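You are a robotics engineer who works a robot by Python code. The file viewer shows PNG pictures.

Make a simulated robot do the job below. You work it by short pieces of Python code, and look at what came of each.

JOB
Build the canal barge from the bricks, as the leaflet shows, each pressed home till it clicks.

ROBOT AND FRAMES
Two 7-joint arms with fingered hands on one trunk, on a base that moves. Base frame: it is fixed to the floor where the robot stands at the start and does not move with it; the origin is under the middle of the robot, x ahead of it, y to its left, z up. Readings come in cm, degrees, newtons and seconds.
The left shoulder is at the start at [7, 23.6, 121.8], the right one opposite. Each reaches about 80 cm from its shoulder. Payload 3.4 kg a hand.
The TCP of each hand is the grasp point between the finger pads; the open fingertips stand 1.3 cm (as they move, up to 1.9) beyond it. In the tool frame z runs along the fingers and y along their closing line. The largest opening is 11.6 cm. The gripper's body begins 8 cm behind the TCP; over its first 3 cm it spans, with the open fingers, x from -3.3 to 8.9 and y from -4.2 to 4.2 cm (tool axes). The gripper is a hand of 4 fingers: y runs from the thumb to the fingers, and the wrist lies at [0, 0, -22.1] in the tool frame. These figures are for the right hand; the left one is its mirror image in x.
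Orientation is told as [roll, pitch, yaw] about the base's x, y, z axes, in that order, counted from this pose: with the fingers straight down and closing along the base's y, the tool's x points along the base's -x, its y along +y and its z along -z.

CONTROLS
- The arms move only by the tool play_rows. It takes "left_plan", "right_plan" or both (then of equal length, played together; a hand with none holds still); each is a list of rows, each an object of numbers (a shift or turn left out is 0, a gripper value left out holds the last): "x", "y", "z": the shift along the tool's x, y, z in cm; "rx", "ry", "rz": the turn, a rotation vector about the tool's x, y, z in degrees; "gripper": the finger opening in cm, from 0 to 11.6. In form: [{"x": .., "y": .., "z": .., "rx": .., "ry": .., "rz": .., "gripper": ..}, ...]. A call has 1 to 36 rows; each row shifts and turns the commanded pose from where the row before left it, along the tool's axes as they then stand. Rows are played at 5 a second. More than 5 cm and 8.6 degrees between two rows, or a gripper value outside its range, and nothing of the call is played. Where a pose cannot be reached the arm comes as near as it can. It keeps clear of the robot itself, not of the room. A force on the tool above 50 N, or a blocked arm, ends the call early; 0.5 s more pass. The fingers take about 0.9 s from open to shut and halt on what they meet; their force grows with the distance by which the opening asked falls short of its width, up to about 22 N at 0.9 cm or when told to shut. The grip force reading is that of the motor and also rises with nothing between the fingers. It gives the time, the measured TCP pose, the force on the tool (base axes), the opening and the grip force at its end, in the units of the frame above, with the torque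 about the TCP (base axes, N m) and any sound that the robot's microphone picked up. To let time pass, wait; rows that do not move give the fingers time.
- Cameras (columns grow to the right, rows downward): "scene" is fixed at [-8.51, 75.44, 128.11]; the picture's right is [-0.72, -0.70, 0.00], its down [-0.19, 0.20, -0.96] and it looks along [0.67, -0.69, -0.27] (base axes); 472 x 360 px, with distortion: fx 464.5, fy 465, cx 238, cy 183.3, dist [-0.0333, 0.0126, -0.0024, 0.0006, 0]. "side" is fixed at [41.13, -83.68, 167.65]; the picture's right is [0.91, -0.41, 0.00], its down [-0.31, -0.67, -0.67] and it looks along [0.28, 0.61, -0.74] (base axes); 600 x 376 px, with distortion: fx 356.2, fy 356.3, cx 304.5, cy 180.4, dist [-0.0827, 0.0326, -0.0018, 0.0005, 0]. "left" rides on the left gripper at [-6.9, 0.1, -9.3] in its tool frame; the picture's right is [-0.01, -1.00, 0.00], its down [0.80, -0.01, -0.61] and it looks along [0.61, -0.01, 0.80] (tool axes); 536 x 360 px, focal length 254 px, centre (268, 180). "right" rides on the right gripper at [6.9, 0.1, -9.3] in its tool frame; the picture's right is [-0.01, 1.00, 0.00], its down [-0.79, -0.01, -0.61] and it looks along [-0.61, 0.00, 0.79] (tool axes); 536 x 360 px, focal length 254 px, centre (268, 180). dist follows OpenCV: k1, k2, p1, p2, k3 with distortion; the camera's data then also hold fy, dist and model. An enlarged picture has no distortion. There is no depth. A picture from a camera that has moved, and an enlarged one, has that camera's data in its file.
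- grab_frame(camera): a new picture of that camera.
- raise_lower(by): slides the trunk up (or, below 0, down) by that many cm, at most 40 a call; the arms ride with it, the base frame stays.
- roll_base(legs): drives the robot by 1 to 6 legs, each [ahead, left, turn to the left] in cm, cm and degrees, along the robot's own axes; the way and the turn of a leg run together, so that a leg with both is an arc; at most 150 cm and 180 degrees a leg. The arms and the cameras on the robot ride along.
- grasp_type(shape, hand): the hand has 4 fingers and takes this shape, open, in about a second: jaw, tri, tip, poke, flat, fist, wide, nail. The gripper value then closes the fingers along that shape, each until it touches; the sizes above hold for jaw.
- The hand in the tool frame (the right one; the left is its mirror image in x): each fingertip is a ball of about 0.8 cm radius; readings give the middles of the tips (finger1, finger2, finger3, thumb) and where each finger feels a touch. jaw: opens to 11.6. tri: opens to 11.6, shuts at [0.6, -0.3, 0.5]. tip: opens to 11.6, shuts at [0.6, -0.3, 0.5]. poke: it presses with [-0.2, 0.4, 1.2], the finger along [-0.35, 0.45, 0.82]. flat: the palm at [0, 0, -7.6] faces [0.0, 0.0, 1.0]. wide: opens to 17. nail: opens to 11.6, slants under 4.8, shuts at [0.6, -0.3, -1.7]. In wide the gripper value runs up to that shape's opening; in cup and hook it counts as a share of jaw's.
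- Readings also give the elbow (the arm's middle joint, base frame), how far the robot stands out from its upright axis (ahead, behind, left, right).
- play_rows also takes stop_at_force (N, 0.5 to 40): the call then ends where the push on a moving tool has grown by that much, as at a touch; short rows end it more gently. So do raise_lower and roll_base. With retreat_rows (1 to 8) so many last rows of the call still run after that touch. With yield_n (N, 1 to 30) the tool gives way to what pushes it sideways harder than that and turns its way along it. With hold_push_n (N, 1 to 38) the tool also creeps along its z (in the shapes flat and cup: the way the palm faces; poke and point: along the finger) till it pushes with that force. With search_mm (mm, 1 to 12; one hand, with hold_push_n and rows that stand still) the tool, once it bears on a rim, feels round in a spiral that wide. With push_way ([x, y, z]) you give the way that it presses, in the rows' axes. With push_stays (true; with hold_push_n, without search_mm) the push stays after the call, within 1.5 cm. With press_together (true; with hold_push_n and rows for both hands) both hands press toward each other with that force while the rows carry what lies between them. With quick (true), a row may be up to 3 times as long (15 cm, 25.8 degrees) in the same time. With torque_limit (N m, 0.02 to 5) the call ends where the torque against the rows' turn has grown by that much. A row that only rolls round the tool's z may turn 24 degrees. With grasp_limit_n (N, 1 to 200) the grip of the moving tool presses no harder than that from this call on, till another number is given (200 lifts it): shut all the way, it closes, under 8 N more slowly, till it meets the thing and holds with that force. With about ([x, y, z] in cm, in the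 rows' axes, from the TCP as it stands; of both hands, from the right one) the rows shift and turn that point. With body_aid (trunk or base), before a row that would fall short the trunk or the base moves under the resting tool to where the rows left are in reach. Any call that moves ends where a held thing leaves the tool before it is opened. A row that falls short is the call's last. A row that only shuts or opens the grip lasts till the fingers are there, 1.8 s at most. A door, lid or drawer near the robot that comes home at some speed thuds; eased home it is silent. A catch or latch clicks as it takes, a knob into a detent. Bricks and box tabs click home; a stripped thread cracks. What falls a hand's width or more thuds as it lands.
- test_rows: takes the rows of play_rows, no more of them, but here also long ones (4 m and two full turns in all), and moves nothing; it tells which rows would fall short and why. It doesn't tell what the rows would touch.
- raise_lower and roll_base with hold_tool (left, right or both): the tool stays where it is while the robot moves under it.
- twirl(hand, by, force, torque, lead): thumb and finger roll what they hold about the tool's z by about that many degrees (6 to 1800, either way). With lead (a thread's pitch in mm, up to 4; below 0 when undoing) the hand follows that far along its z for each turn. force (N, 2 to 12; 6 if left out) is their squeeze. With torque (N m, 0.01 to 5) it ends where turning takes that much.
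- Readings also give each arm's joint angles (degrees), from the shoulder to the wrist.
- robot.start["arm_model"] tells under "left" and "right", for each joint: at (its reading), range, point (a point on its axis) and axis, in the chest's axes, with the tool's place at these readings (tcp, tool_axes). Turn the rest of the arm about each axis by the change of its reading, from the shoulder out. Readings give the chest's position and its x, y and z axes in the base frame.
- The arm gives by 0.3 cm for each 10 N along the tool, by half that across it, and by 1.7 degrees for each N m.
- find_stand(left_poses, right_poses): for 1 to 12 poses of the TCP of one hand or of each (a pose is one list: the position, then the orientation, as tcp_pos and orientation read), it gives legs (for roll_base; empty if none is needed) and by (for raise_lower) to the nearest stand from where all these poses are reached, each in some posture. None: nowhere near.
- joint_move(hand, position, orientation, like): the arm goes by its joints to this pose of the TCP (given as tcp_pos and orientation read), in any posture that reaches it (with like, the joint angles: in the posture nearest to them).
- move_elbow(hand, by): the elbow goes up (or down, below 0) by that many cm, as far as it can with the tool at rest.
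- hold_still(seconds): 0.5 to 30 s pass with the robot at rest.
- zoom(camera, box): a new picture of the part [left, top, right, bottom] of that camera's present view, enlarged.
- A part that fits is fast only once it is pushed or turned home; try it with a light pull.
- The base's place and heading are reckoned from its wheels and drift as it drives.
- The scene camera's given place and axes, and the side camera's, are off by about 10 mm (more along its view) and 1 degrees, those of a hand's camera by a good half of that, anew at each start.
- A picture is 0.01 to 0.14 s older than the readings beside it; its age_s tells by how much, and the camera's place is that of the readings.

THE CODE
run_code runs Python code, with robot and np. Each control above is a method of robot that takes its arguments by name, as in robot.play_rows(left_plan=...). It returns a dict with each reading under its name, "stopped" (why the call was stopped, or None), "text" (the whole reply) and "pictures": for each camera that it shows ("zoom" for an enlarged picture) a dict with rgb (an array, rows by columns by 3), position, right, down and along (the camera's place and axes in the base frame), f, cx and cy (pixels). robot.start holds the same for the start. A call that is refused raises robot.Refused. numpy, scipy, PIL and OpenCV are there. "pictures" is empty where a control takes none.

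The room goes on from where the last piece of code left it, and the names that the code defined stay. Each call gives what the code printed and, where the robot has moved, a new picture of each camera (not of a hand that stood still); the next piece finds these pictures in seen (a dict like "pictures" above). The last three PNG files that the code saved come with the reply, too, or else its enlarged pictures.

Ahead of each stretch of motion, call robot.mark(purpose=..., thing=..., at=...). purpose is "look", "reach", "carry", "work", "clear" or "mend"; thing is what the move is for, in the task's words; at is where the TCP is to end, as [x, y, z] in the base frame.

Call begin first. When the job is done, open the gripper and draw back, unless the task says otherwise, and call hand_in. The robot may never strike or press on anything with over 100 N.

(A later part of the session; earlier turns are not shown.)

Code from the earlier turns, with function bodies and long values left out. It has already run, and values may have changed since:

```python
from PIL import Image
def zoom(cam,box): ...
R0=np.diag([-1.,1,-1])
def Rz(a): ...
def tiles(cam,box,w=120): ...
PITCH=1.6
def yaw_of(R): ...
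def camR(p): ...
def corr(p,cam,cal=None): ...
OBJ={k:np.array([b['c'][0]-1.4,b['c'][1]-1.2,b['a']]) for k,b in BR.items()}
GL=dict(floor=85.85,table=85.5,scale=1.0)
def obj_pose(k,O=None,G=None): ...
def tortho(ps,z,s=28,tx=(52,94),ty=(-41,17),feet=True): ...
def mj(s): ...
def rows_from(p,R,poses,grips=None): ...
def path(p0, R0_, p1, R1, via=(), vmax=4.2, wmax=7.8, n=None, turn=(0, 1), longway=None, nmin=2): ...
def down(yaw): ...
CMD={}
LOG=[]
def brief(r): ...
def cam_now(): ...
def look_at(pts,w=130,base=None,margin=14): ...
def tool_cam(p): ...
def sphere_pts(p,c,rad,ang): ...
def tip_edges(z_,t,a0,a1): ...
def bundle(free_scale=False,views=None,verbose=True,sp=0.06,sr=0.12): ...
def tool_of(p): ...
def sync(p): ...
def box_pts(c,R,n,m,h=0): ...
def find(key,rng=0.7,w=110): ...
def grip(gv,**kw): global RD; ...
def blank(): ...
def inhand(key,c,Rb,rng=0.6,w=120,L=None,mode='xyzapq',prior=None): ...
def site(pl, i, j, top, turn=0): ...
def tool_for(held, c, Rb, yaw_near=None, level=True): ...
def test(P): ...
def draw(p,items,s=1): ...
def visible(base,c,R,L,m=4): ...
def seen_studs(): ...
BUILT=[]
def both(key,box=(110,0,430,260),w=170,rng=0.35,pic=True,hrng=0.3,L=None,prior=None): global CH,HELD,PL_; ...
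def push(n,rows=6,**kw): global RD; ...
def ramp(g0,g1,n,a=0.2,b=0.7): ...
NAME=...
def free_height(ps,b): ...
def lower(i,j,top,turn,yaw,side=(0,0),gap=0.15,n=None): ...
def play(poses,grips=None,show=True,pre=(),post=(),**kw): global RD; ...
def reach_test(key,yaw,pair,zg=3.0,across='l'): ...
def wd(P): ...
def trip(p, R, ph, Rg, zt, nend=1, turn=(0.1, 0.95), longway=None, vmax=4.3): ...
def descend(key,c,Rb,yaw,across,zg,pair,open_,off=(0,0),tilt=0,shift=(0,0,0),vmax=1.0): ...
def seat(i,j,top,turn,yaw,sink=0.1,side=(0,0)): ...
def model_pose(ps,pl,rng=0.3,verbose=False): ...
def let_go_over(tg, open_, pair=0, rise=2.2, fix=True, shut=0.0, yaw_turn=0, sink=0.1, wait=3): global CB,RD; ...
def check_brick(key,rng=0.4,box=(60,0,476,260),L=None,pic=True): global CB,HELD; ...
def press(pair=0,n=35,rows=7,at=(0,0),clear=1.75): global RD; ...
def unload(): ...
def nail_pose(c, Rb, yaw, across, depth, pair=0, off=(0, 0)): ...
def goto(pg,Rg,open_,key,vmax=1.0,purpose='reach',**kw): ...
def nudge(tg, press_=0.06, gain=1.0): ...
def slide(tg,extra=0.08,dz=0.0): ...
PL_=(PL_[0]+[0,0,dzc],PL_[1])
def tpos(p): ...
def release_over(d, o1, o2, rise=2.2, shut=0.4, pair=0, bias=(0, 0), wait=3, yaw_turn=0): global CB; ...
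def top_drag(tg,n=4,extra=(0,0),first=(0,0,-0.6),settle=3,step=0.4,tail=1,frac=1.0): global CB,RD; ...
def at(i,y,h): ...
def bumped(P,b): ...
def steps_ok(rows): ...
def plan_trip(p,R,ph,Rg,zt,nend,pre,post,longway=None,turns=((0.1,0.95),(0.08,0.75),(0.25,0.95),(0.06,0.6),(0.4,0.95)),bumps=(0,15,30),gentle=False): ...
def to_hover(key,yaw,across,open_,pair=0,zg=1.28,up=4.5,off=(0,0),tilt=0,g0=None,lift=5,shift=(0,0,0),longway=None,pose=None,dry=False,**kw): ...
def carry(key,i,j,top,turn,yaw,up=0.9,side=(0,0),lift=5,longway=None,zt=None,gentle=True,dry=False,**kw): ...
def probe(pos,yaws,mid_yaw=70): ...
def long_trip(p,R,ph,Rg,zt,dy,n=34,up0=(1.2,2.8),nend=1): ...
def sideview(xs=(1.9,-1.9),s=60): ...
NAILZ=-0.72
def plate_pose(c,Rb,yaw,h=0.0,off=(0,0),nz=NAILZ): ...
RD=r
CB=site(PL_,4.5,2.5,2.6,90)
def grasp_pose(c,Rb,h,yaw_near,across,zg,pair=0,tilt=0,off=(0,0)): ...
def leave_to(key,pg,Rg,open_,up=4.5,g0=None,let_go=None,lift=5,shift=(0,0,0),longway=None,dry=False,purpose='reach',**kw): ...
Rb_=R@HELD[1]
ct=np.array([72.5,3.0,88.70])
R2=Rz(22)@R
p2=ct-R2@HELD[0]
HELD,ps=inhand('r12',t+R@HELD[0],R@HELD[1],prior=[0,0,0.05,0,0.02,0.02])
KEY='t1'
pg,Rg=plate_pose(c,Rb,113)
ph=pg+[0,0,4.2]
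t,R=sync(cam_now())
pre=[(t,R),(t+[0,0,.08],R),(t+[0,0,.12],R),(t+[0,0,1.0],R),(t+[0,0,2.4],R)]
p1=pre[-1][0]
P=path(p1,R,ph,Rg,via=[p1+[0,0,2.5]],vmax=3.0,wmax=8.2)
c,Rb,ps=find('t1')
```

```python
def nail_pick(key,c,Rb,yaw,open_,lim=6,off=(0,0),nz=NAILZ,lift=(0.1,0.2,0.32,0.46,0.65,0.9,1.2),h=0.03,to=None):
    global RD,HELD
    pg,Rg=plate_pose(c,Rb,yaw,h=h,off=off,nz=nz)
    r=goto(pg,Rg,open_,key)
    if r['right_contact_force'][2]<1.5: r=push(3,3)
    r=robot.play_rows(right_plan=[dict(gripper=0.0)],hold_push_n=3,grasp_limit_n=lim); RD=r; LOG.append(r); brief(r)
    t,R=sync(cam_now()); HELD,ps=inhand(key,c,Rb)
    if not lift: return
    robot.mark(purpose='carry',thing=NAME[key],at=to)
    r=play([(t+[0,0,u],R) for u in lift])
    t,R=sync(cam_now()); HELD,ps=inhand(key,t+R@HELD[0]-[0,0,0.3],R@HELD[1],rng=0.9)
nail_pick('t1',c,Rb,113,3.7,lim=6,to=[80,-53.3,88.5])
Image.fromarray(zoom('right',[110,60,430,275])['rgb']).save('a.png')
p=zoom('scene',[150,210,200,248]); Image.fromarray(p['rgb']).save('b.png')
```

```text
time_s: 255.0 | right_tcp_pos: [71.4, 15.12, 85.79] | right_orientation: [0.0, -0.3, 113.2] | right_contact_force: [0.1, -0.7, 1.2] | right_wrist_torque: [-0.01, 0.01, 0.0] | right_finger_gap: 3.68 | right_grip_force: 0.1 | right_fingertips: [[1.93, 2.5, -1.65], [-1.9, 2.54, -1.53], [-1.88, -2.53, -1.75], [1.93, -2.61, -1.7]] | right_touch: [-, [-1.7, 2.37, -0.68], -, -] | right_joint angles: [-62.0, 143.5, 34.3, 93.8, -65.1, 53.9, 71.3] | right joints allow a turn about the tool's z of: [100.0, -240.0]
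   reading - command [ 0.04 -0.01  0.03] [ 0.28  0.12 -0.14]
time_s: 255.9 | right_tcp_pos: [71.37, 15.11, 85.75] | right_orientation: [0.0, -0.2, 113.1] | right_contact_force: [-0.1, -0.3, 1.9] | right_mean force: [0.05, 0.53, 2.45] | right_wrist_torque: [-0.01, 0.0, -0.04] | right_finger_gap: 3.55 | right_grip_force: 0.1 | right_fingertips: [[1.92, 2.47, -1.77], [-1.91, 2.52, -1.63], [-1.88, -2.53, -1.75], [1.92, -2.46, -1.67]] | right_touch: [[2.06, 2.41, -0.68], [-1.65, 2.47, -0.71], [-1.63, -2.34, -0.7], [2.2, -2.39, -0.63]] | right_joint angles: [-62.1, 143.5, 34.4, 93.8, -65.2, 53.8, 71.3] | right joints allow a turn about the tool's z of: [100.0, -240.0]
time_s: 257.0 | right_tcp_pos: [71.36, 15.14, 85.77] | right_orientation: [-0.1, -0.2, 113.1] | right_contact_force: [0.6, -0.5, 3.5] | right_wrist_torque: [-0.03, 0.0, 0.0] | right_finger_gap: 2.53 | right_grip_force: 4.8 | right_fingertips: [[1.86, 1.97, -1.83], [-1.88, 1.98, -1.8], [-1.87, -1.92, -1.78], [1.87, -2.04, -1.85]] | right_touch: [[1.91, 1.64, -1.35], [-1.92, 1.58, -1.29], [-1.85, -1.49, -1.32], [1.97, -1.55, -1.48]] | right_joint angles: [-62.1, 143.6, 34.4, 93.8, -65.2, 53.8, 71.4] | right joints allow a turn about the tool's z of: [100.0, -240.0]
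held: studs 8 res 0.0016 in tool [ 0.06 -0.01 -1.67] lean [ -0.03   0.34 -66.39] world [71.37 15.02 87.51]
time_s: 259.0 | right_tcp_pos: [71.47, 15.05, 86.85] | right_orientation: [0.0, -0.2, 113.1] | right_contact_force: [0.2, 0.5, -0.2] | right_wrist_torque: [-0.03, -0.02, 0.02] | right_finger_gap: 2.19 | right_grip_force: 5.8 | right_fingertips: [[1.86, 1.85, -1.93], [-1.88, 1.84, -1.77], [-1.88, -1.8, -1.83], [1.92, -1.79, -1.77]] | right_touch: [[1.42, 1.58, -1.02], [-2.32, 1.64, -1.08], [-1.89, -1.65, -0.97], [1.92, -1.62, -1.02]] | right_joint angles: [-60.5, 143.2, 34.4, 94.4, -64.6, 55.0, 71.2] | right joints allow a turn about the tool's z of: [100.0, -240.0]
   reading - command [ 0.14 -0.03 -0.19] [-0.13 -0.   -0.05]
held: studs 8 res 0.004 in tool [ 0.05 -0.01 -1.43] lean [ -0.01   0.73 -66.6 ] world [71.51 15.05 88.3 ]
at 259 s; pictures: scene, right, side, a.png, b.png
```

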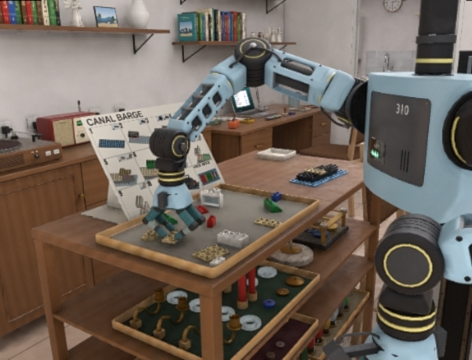

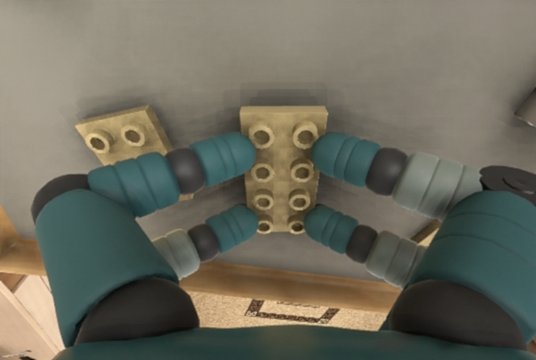

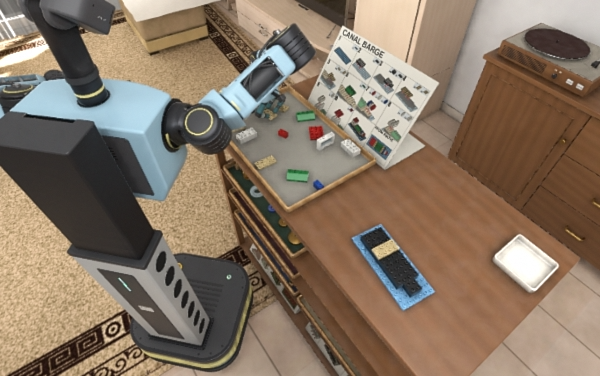

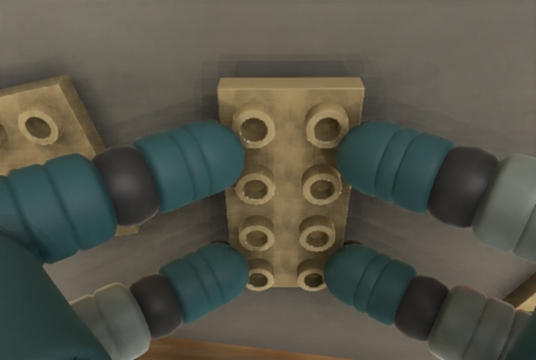

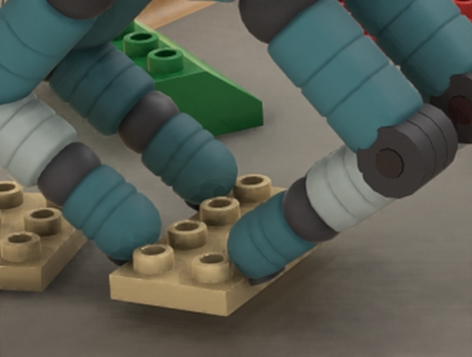

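```python
r=carry('t1',6.5,2.5,2.56,90,184,up=0.9,lift=4)
both('t1',box=(40,0,496,260))
p=zoom('scene',[285,140,355,193]); Image.fromarray(p['rgb']).save('b.png')
```

```text
turn (0.12, 0.88) bump 0 rows 24
time_s: 265.3 | right_tcp_pos: [80.16, -53.27, 89.71] | right_orientation: [0.3, 0.6, -175.8] | right_contact_force: [0.4, -0.1, 0.6] | right_wrist_torque: [0.0, -0.02, 0.0] | right_finger_gap: 2.0 | right_grip_force: 6.2 | right_fingertips: [[1.87, 1.59, -1.86], [-1.86, 1.6, -1.91], [-1.88, -1.63, -1.92], [1.84, -1.65, -1.88]] | right_touch: [[1.62, 1.44, -1.05], [-2.08, 1.49, -1.09], [-1.61, -1.67, -1.09], [1.58, -1.56, -1.08]] | right_joint angles: [-60.1, 34.0, 92.4, 83.0, -118.5, 104.2, -105.0] | right joints allow a turn about the tool's z of: [290.0, -60.0]
   reading - command [ 0.21 -0.08  0.39] [-0.42 -0.1   0.23]
model: studs 31 res 0.0061 moved [0.07 0.04 0.09] lean [  0.05  -0.02 -85.69]
held: studs 8 res 0.0047 in tool [ 0.14 -0.06 -1.53] lean [-0.98 -0.23  4.19] world [ 80.34 -53.2   91.26]
brick at i,j,top 6.549575128337002 2.6776062608020244 4.294 turn [89.88 -0.18 -0.96]
at 265 s; pictures: scene, right, side, a.png, b.png
```

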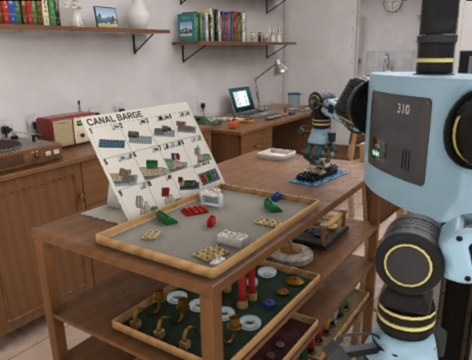

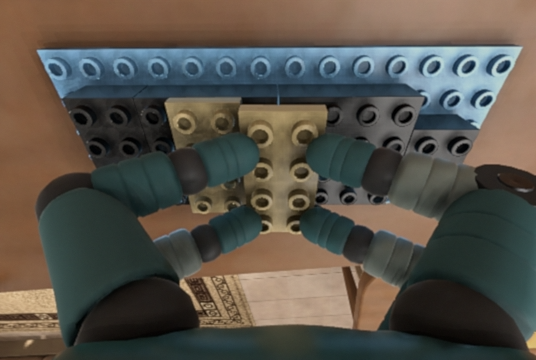

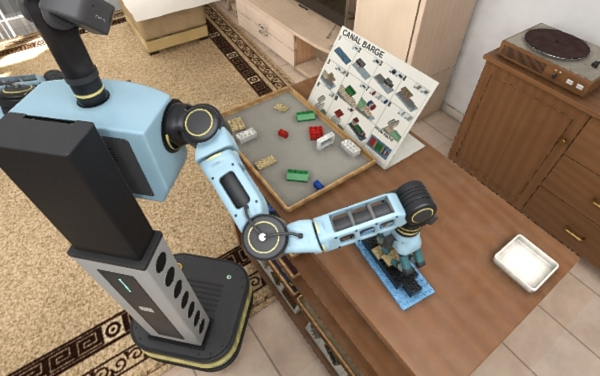

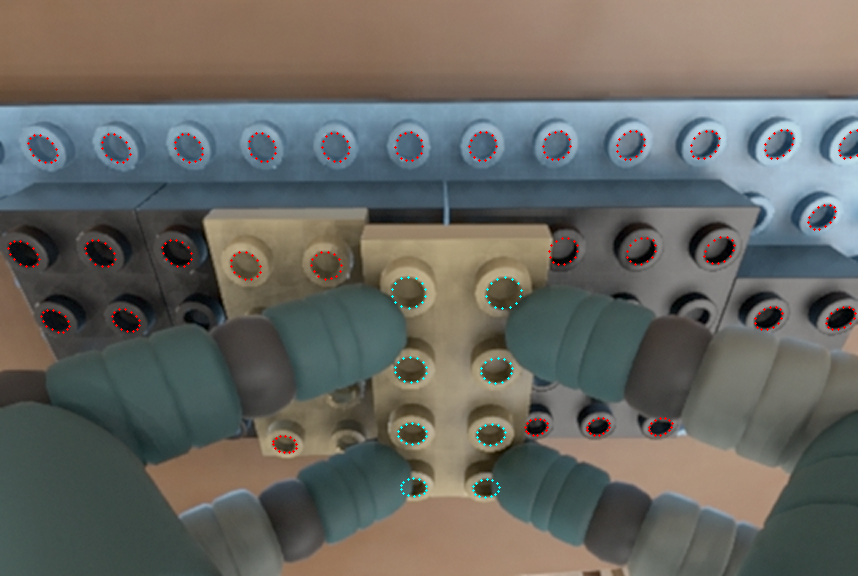

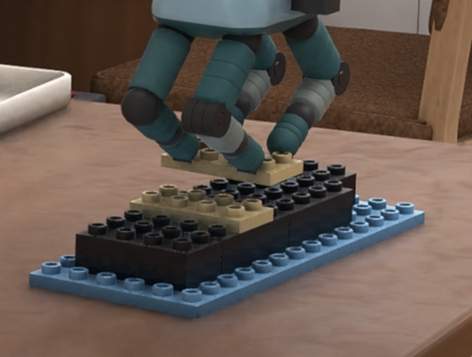

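```python
TG=(6.5,2.5,2.56,90,184)
r=seat(*TG,sink=0.1,side=(0.03,0))
both('t1',box=(40,0,496,260))
p=zoom('scene',[290,150,345,191]); Image.fromarray(p['rgb']).save('b.png')
```

```text
time_s: 266.6 | right_tcp_pos: [79.87, -52.97, 88.36] | right_orientation: [-0.8, 0.4, -175.9] | right_contact_force: [0.3, -0.5, 1.4] | right_wrist_torque: [0.0, 0.04, -0.03] | right_finger_gap: 2.0 | right_grip_force: 6.1 | right_fingertips: [[1.87, 1.59, -1.86], [-1.86, 1.6, -1.91], [-1.88, -1.63, -1.92], [1.84, -1.65, -1.88]] | right_touch: [[1.53, 1.48, -1.05], [-2.2, 1.46, -1.09], [-2.14, -1.5, -1.07], [1.65, -1.62, -1.18]] | right_joint angles: [-59.3, 33.1, 90.9, 82.3, -118.2, 103.0, -105.6] | right joints allow a turn about the tool's z of: [290.0, -60.0]
   reading - command [-0.07  0.25  0.14] [ 0.15  0.04 -0.07]
model: studs 28 res 0.0061 moved [ 0.01  0.07 -0.05] lean [  0.08  -0.   -85.7 ]
held: studs 8 res 0.0044 in tool [ 0.14 -0.04 -1.55] lean [ 0.19 -0.17  4.23] world [ 80.04 -53.08  89.85]
brick at i,j,top 6.502927249181475 2.4860575669874456 2.931 turn [89.93 -0.09  0.19]
at 267 s; pictures: scene, right, side, a.png, b.png
```

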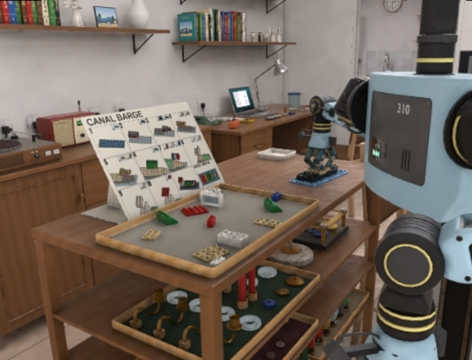

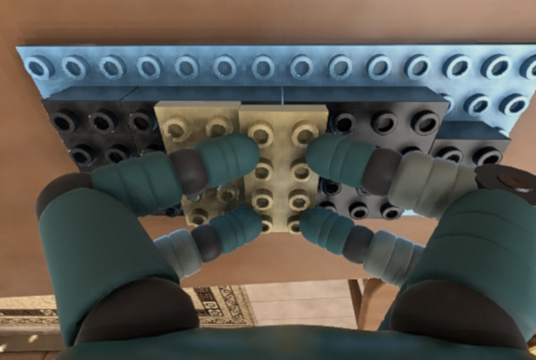

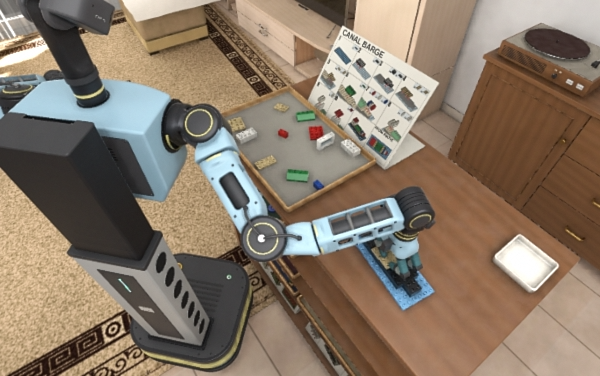

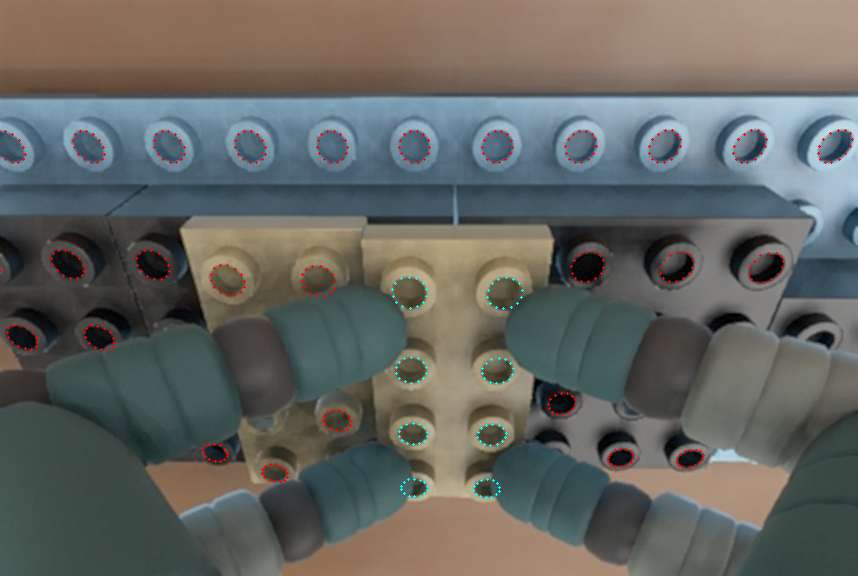

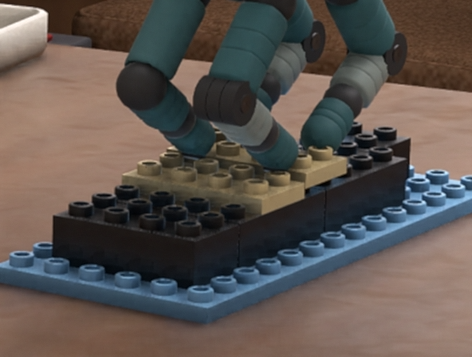

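```python
def nail_release(tg,o=3.4,sink=0.15,gap=0.7,fix=(0,0),shut=0.0):
    global CB,RD
    p,R=CMD['right']; CB=site(PL_,tg[0],tg[1],tg[2]+0.34,tg[3]); p1=p+PL_[1]@np.array([fix[0],fix[1],-sink])
    R2=down(yaw_of(R@R0.T)); tgt=CB[0]+[0,0,gap-0.85]
    poses=[(p1,R),(p1,R),(p1+[0,0,sink],R),(p1+[0,0,sink+0.2],R),(p1+[0,0,sink+0.5],R),(np.r_[p1[:2],tgt[2]],R2),(tgt,R2)]
    robot.mark(purpose='work',thing=NAME[KEY],at=(tgt-[0,0,gap+0.3]).round(2).tolist())
    return play(poses,[None,o,o,o,o,o,o],post=[dict(gripper=float(shut))],grasp_limit_n=200)
r=nail_release(TG)
check_brick('t1',rng=0.3,box=(40,0,496,260))
p=zoom('scene',[290,150,345,191]); Image.fromarray(p['rgb']).save('b.png')
```

```text
time_s: 270.7 | right_tcp_pos: [79.85, -53.1, 89.55] | right_orientation: [0.2, 0.0, -176.0] | right_contact_force: [0.2, 0.1, 0.3] | right_wrist_torque: [0.0, 0.0, -0.04] | right_finger_gap: 0.0 | right_grip_force: 21.9 | right_fingertips: [[1.97, 0.5, -1.8], [-1.95, 0.51, -1.99], [-1.98, -0.56, -1.92], [1.9, -0.39, -1.86]] | right_joint angles: [-59.9, 34.0, 92.4, 83.3, -118.7, 105.1, -104.8] | right joints allow a turn about the tool's z of: [280.0, -60.0]
   reading - command [-0.21 -0.03 -0.12] [-0.2  -0.01 -0.07]
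model: studs 1 res 0.0 moved [-0.8  -0.03 -0.81] lean [  0.    0.  -85.7]
Traceback (most recent call last):
  File "code128", line 9, in <module>
    check_brick('t1',rng=0.3,box=(40,0,496,260))
    ~~~~~~~~~~~^^^^^^^^^^^^^^^^^^^^^^^^^^^^^^^^^
  File "code56", line 16, in check_brick
    both(key,box=box,w=180,hrng=rng,L=L,pic=pic,prior=[0,0,0.03,0.005,.01,.01]); CB=(CH[0].copy(),CH[1].copy())
    ~~~~^^^^^^^^^^^^^^^^^^^^^^^^^^^^^^^^^^^^^^^^^^^^^^^^^^^^^^^^^^^^^^^^^^^^^^^
  File "code28", line 28, in both
    HELD,_=inhand(key,t+Rt@HELD[0],Rt@HELD[1],rng=hrng,L=L,prior=prior); CH=(t+Rt@HELD[0],Rt@HELD[1]); c2,R2=PL_
           ~~~~~~^^^^^^^^^^^^^^^^^^^^^^^^^^^^^^^^^^^^^^^^^^^^^^^^^^^^^^
  File "code24", line 10, in inhand
    print('held: studs',len(m[2]),'res',round(m[3].mean(),4),'in tool',R.T@(m[0]-t),'lean',Rot.from_matrix(m[1]).as_euler('ZYX',degrees=True)[::-1],'world',m[0])
                            ~^^^
TypeError: 'NoneType' object is not subscriptable
at 271 s; pictures: scene, right, side, 1443_zoom.png, 1446_zoom.png, 1447_zoom.png
```

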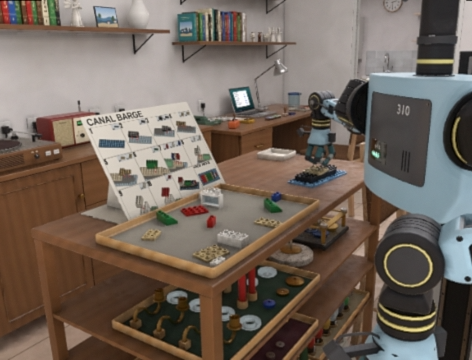

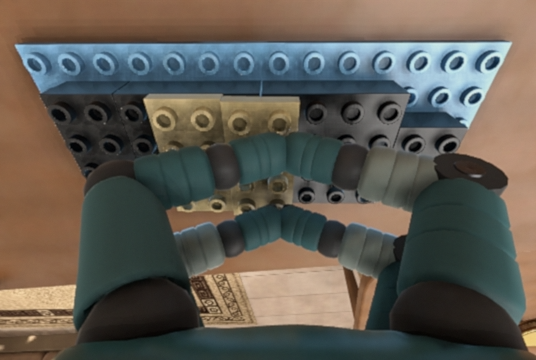

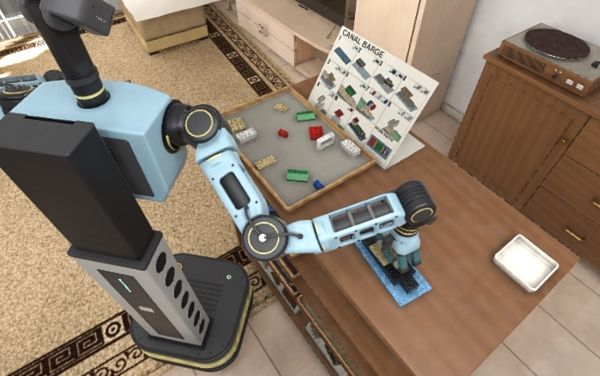

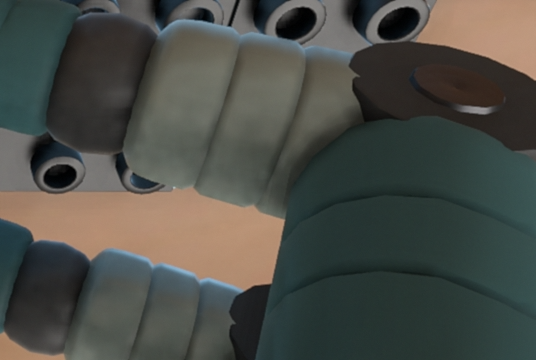

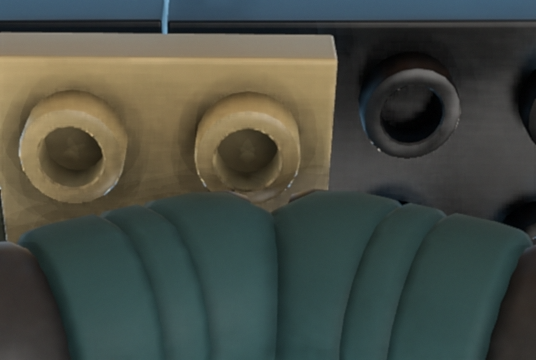

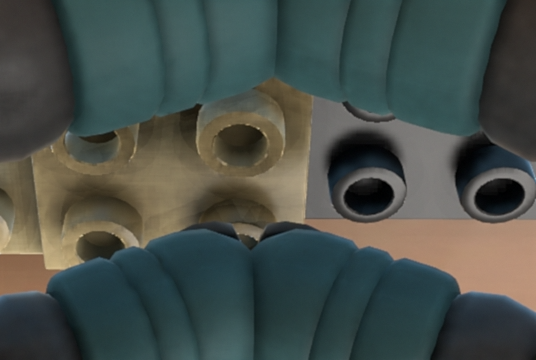

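```python
def relocate(pl,shifts,box=(20,0,516,260),rng=0.3):
    ps=[corr(p,'right') for p in tiles('right',list(box),180)]; sync(ps[0]); best=None
    for s in shifts:
        try: q,Lv,res=model_pose(ps,(pl[0]+pl[1]@np.array([s[0],s[1],0]),pl[1]),rng)
        except Exception as e: continue
        sc=len(Lv) if res.mean()<0.015 and abs(q[0][2]-pl[0][2])<0.3 else 0
        print(s,len(Lv),round(res.mean(),4),np.round(pl[1].T@(q[0]-pl[0]),2))
        if best is None or sc>best[0]: best=(sc,q)
    return best[1]
old=(PL_[0]+np.array([0.8,0.03,0.81]),Rz(-85.7))
PL_=relocate(old,[(-0.5,0),(-0.8,0),(-1.1,0)])
CB=site(PL_,6.5,2.5,2.92,90); check_brick('t1',rng=0.4,box=(20,0,516,260))
Image.fromarray(draw(cam_now(),[(PL_[0],PL_[1],seen_studs(),(255,0,0))],1.8)).save('b.png')
```

```text
(-0.5, 0) 5 0.0136 [-0.84 -0.04 -0.1 ]
(-0.8, 0) 32 0.0052 [-0.94 -0.09 -0.03]
(-1.1, 0) 32 0.0052 [-0.94 -0.09 -0.03]
model: studs 32 res 0.0052 moved [ 0. -0.  0.] lean [  0.02  -0.01 -85.7 ]
held: studs 3 res 0.0011 in tool [ 0.05 -0.94 -0.32] lean [1.35 0.81 3.99] world [ 79.93 -52.11  89.82]
brick at i,j,top 6.4822006878210665 2.515523684395056 2.941 turn [89.69  0.83  1.36]
at 271 s; pictures: a.png, b.png
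```

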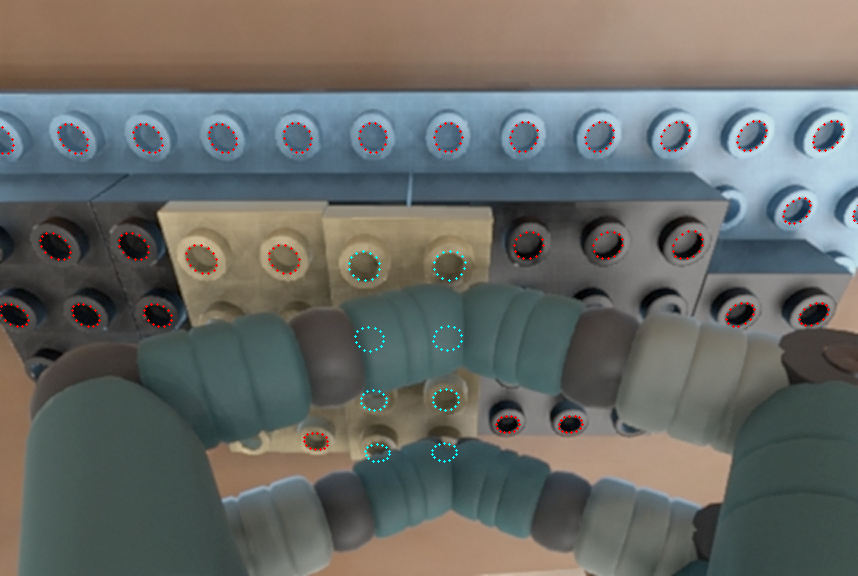

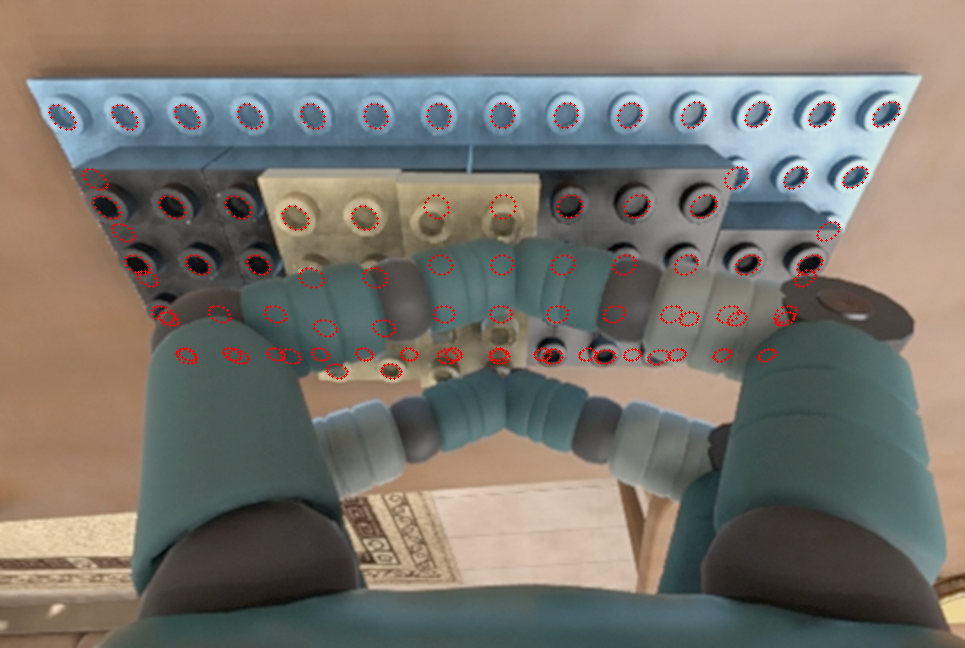

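```python
def top_press(tg,gap=0.3,low=-0.9,pair=0,at=(0,0),n=38,rows=9):
    # low: tool z of the fingers' lowest point
    t,R=CMD['right']; c=site(PL_,tg[0]+at[0]/PITCH,tg[1]+at[1]/PITCH,tg[2]+0.35)[0]; p=c+[0,0,gap]-R@np.array([1.9*pair,0,low])
    robot.mark(purpose='work',thing=NAME[KEY],at=(p-[0,0,gap+0.35]).round(2).tolist())
    if np.linalg.norm(p-t)>0.25: play([(np.r_[p[:2],(t[2]+p[2])/2],R),(p,R)],show=False)
    return push(n,rows)
r=top_press(TG)
CB=site(PL_,6.5,2.5,2.6,90); check_brick('t1',rng=0.3,box=(20,0,516,260))
p=zoom('scene',[287,150,342,191]); Image.fromarray(p['rgb']).save('b.png')
```

```text
time_s: 273.7 | right_tcp_pos: [79.93, -52.06, 88.29] | right_orientation: [0.5, 0.5, -175.7] | right_contact_force: [1.6, -1.5, 36.9] | right_mean force: [1.83, -1.52, 22.66] | right_wrist_torque: [-0.01, 0.05, 0.06] | right_finger_gap: 0.0 | right_grip_force: 21.8 | right_fingertips: [[1.94, 0.58, -2.11], [-1.86, 0.49, -2.11], [-1.96, -0.52, -2.14], [1.92, -0.3, -2.05]] | right_joint angles: [-58.8, 33.5, 89.4, 83.6, -119.1, 102.6, -104.0] | right joints allow a turn about the tool's z of: [290.0, -60.0] | heard: click
model: studs 29 res 0.0057 moved [-0.01  0.01  0.04] lean [  0.12  -0.05 -85.77]
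held: studs 2 res 0.0 in tool [-0.04  0.03 -1.19] lean [ 0.   -0.03  4.32] world [ 79.86 -52.13  89.44]
brick at i,j,top 6.501083782256978 2.476572723385367 2.515 turn [90.09  0.09  0.06]
at 274 s; pictures: scene, right, side, a.png, b.png
```

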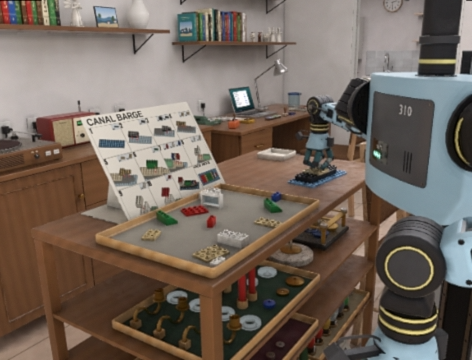

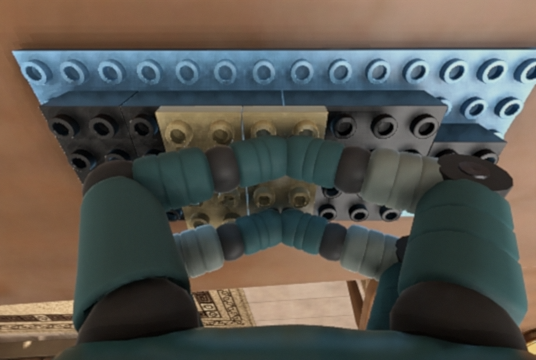

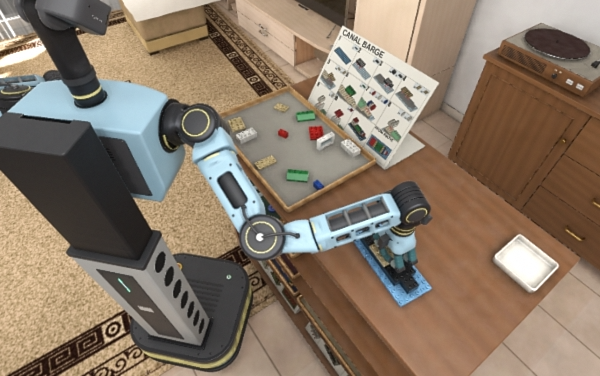

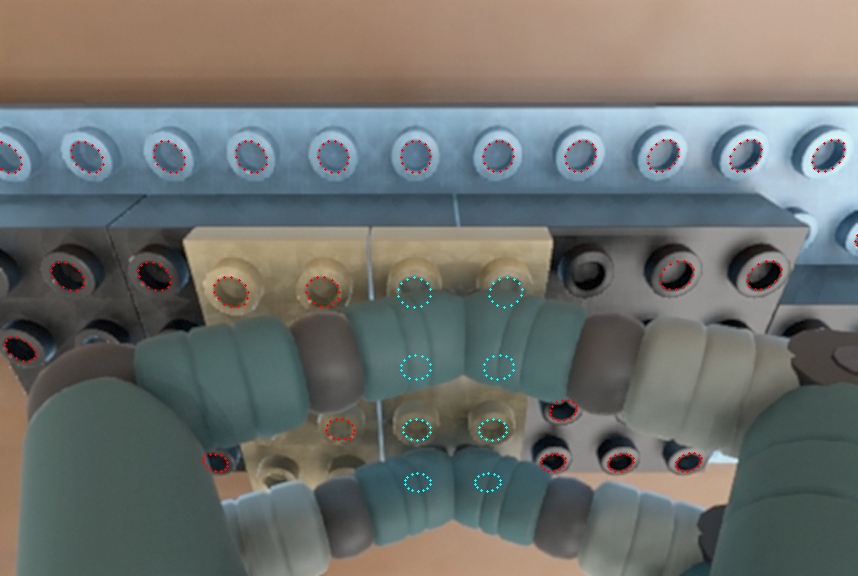

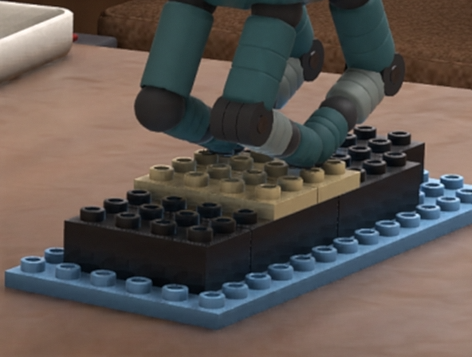

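```python
BUILT.append(dict(key='t1',i=(6,7),j=(1,4),top=2.56))
OBJ['t34']=np.array([59.62,14.76,-90.93])
KEY='t34'; c,Rb=obj_pose('t34'); pg,Rg=plate_pose(c,Rb,90,off=(0.65,0),nz=-0.32); print(pg)
r=leave_to('t34',pg,Rg,4.7,g0=0.0,up=4.2,lift=4)
c,Rb,ps=find('t34')
V=[corr(p,'right') for p in tiles('right',[0,0,536,300],190)]
Image.fromarray(tortho(V,GL['floor']+0.0,s=30,tx=(50,72),ty=(-8,17))).save('a.png')
```

```text
[59.61 14.11 86.1 ]
turn (0.1, 0.95) bump 0 rows 24
time_s: 279.4 | right_tcp_pos: [59.46, 14.15, 90.95] | right_orientation: [1.0, -0.3, 89.2] | right_contact_force: [0.3, -0.1, -0.3] | right_wrist_torque: [-0.02, 0.01, 0.0] | right_finger_gap: 4.77 | right_grip_force: 0.0 | right_fingertips: [[1.84, 2.87, -1.4], [-1.95, 2.73, -1.3], [-1.83, -2.81, -1.39], [1.9, -2.85, -1.26]] | right_joint angles: [-57.8, 142.2, 47.0, 113.5, -72.4, 61.3, 118.8] | right joints allow a turn about the tool's z of: [50.0, -290.0]
   reading - command [-0.15  0.04  0.65] [0.32 1.   0.13]
t34 studs 12 at [59.46 14.59 87.44] yaw -90.87 vs map [-0.16 -0.17  0.02] 0.06 res 0.0014
at 279 s; pictures: scene, right, side, a.png
```

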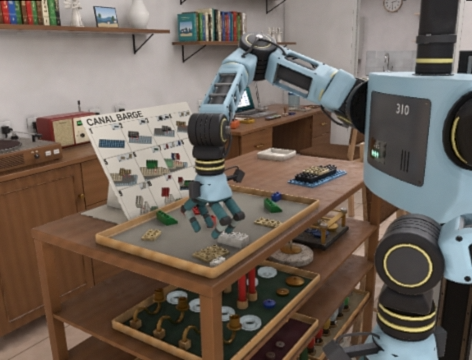

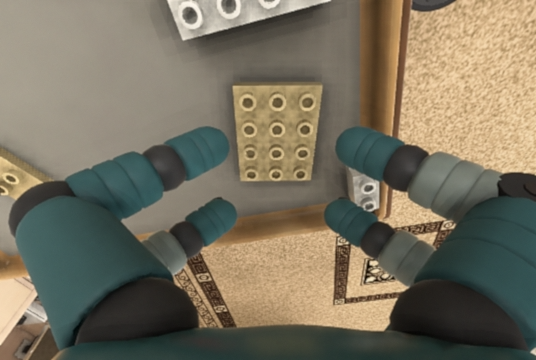

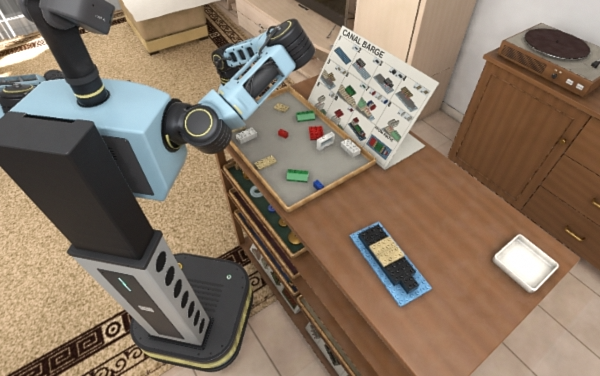

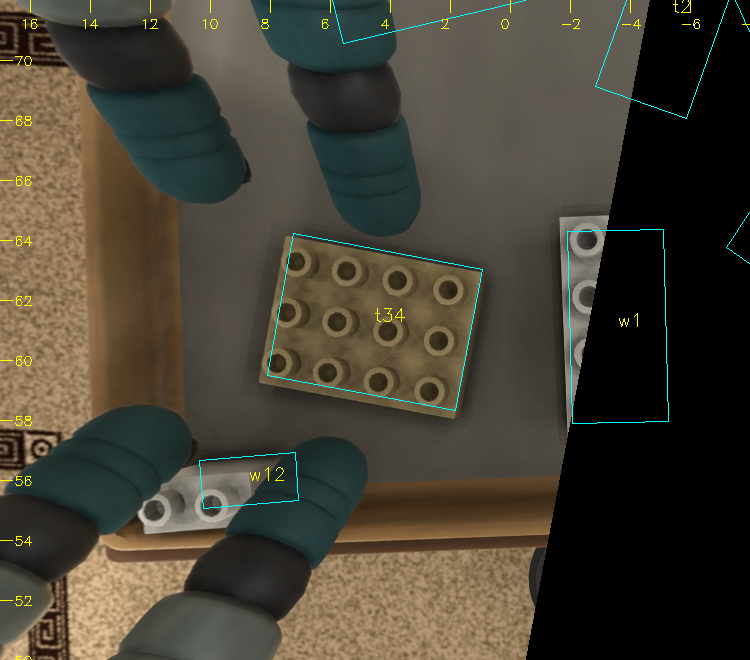

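```python
pg,Rg=plate_pose(c,Rb,90,h=0.05,off=(0.65,0),nz=-0.36)
r=goto(pg,Rg,4.7,'t34')
t,R=sync(cam_now()); HELD,ps=inhand('t34',c,Rb)
Image.fromarray(zoom('right',[110,60,430,275])['rgb']).save('a.png')
p=zoom('scene',[180,220,240,265]); Image.fromarray(p['rgb']).save('b.png')
```

```text
time_s: 281.4 | right_tcp_pos: [59.69, 13.93, 86.23] | right_orientation: [-0.2, -0.5, 89.4] | right_contact_force: [-0.1, 0.1, 5.0] | right_wrist_torque: [0.04, 0.06, 0.03] | right_finger_gap: 4.77 | right_grip_force: 0.1 | right_fingertips: [[1.84, 2.87, -1.4], [-1.91, 2.8, -1.43], [-1.83, -2.81, -1.39], [1.95, -2.76, -1.41]] | right_touch: [[1.89, 2.37, -0.94], [-1.92, 2.38, -0.92], [-1.93, -2.35, -0.93], [1.93, -2.34, -0.92]] | right_joint angles: [-62.9, 144.8, 43.8, 112.6, -78.6, 55.7, 122.3] | right joints allow a turn about the tool's z of: [50.0, -290.0]
   reading - command [ 0.24 -0.01  0.1 ] [ 0.5  -0.21  0.27]
held: studs 12 res 0.0018 in tool [-0.77 -0.   -1.17] lean [  0.04   0.23 -90.67] world [59.61 14.55 87.4 ]
at 281 s; pictures: scene, right, side, a.png, b.png
```

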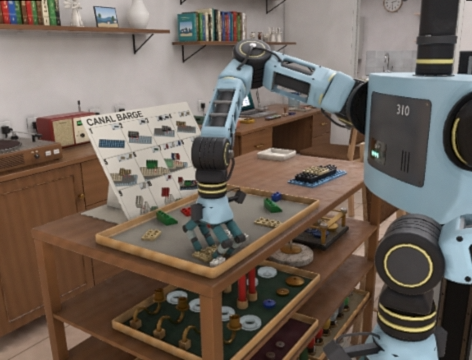

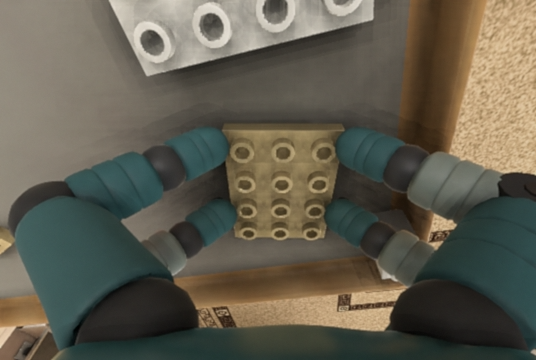

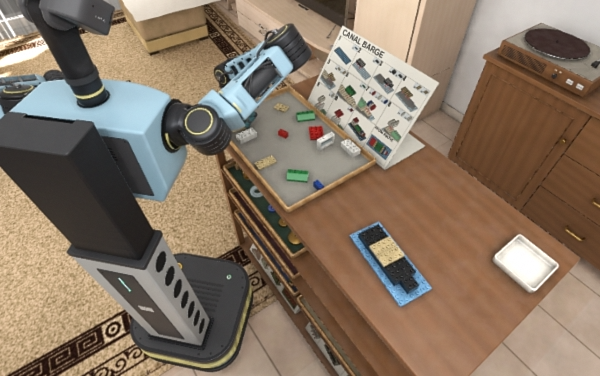

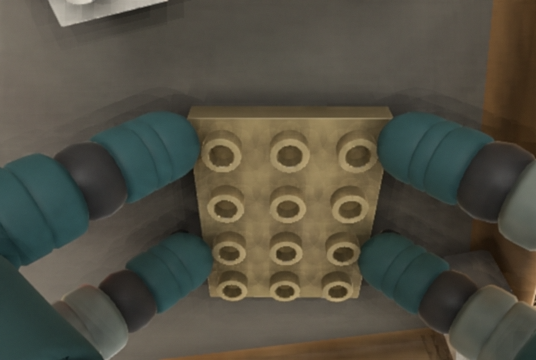

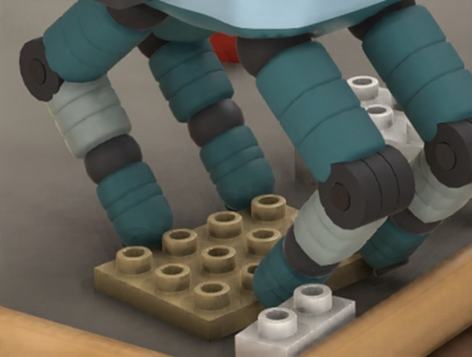

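```python
r=robot.play_rows(right_plan=[dict(z=0.12,gripper=0.0),dict(gripper=0.0)],grasp_limit_n=8); RD=r; LOG.append(r); brief(r)
r=robot.play_rows(right_plan=[dict(z=0.0)]*2); RD=r; LOG.append(r); brief(r)
t,R=sync(cam_now()); HELD,ps=inhand('t34',c,Rb)
robot.mark(purpose='carry',thing=NAME['t34'],at=[79.4,-45,88.5])
r=play([(t+[0,0,u],R) for u in (0.12,0.24,0.38,0.52,0.7,0.95,1.3)])
t,R=sync(cam_now()); HELD,ps=inhand('t34',t+R@HELD[0]-[0,0,0.3],R@HELD[1],rng=0.9)
Image.fromarray(zoom('right',[110,60,430,275])['rgb']).save('a.png')
p=zoom('scene',[185,225,235,263]); Image.fromarray(p['rgb']).save('b.png')
```

```text
time_s: 282.0 | right_tcp_pos: [59.56, 13.82, 86.22] | right_orientation: [-0.2, -0.5, 89.3] | right_contact_force: [0.2, -0.2, 5.5] | right_wrist_torque: [-0.02, 0.06, 0.0] | right_finger_gap: 4.44 | right_grip_force: 5.4 | right_fingertips: [[1.83, 2.71, -1.51], [-1.94, 2.74, -1.33], [-1.92, -2.7, -1.38], [1.92, -2.7, -1.45]] | right_touch: [[1.8, 2.32, -1.04], [-1.77, 2.31, -1.03], [-1.8, -2.3, -0.97], [1.82, -2.26, -1.0]] | right_joint angles: [-62.9, 144.9, 43.7, 112.7, -78.7, 55.5, 122.4] | right joints allow a turn about the tool's z of: [50.0, -290.0]
time_s: 282.5 | right_tcp_pos: [59.56, 13.82, 86.22] | right_orientation: [-0.2, -0.5, 89.3] | right_contact_force: [0.3, -0.2, 7.0] | right_mean force: [0.41, 0.01, 7.25] | right_wrist_torque: [0.01, 0.02, -0.02] | right_finger_gap: 4.44 | right_grip_force: 5.1 | right_fingertips: [[1.83, 2.71, -1.51], [-1.94, 2.74, -1.33], [-1.92, -2.7, -1.38], [1.92, -2.7, -1.45]] | right_touch: [[1.72, 2.26, -1.02], [-1.8, 2.32, -1.01], [-1.82, -2.34, -1.0], [1.75, -2.35, -0.99]] | right_joint angles: [-62.9, 144.9, 43.7, 112.7, -78.7, 55.5, 122.5] | right joints allow a turn about the tool's z of: [50.0, -290.0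]
held: studs 12 res 0.0028 in tool [-0.78 -0.05 -1.23] lean [  0.04   0.27 -90.71] world [59.64 14.49 87.37]
time_s: 284.5 | right_tcp_pos: [59.58, 13.96, 86.88] | right_orientation: [-0.3, -0.4, 89.4] | right_contact_force: [0.0, -0.6, -0.1] | right_wrist_torque: [-0.01, -0.01, 0.02] | right_finger_gap: 1.64 | right_grip_force: 0.1 | right_fingertips: [[1.93, 1.53, -1.79], [-1.91, 1.6, -1.85], [-1.84, -1.54, -1.77], [1.9, -1.65, -1.73]] | right_joint angles: [-61.8, 144.7, 44.0, 113.0, -77.7, 56.3, 122.1] | right joints allow a turn about the tool's z of: [50.0, -290.0] | stopped in row 7 (right hand): the held thing left the tool; the commanded pose is now the measured one
   reading - command [-0.01  0.23 -0.56] [-0.15 -0.04  0.25]
held: studs 6 res 0.0027 in tool [-0.62 -0.04 -0.64] lean [  0.03  -0.28 -89.73] world [59.61 14.48 87.53]
at 285 s; pictures: scene, right, side, a.png, b.png
```

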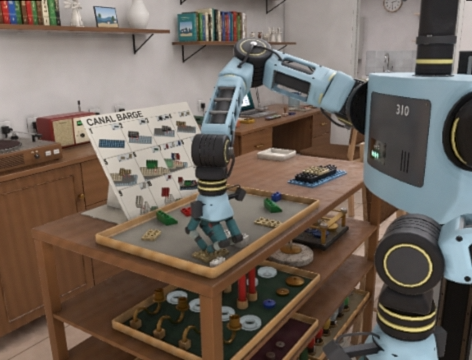

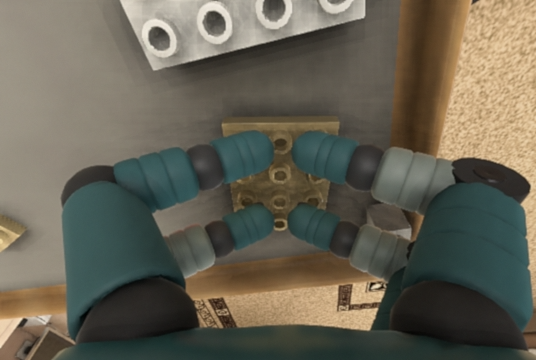

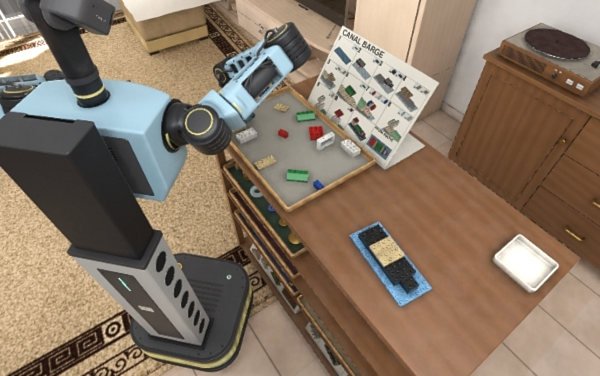

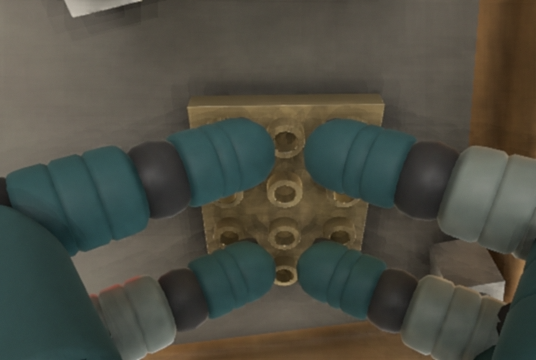

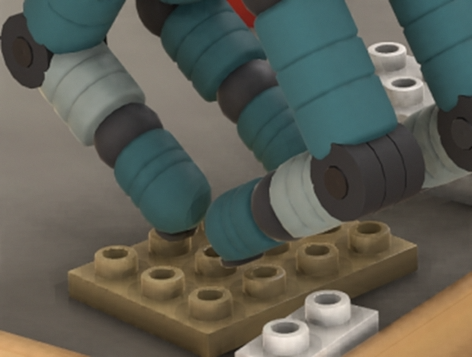

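```python
t,R=sync(cam_now()); c=t+R@HELD[0]; Rb=Rz(yaw_of(R@HELD[1])); c[2]=87.47
Rg=down(yaw_of(Rb)+180); pg=c+[0,0,-0.84]
P=[(t+[0,0,0.2],R),(np.r_[pg[:2],t[2]+0.25],Rg),(np.r_[pg[:2],t[2]+0.2],Rg),(np.r_[pg[:2],t[2]+0.1],Rg),(pg+[0,0,0.1],Rg),(pg,Rg)]
robot.mark(purpose='mend',thing=NAME['t34'],at=pg.round(2).tolist())
r=play(P,[None,3.9,3.9,3.9,3.9,3.9])
t,R=sync(cam_now()); HELD,ps=inhand('t34',c,Rb)
Image.fromarray(zoom('right',[150,80,400,248])['rgb']).save('a.png')
p=zoom('scene',[185,225,235,263]); Image.fromarray(p['rgb']).save('b.png')
```

```text
time_s: 286.5 | right_tcp_pos: [59.58, 14.48, 86.62] | right_orientation: [0.1, -0.2, 90.4] | right_contact_force: [0.3, 0.4, -0.2] | right_wrist_torque: [0.03, -0.01, 0.02] | right_finger_gap: 3.95 | right_grip_force: 0.1 | right_fingertips: [[1.91, 2.66, -1.63], [-1.88, 2.56, -1.58], [-1.89, -2.64, -1.6], [1.77, -2.52, -1.51]] | right_joint angles: [-62.8, 145.7, 44.4, 111.2, -76.8, 56.3, 120.1] | right joints allow a turn about the tool's z of: [50.0, -290.0]
   reading - command [-0.02  0.03 -0.01] [0.2  0.1  0.13]
held: studs 12 res 0.0028 in tool [-0.12 -0.07 -0.79] lean [ -0.06   0.29 -89.79] world [59.56 14.56 87.43]
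at 286 s; pictures: scene, right, side, a.png, b.png
```

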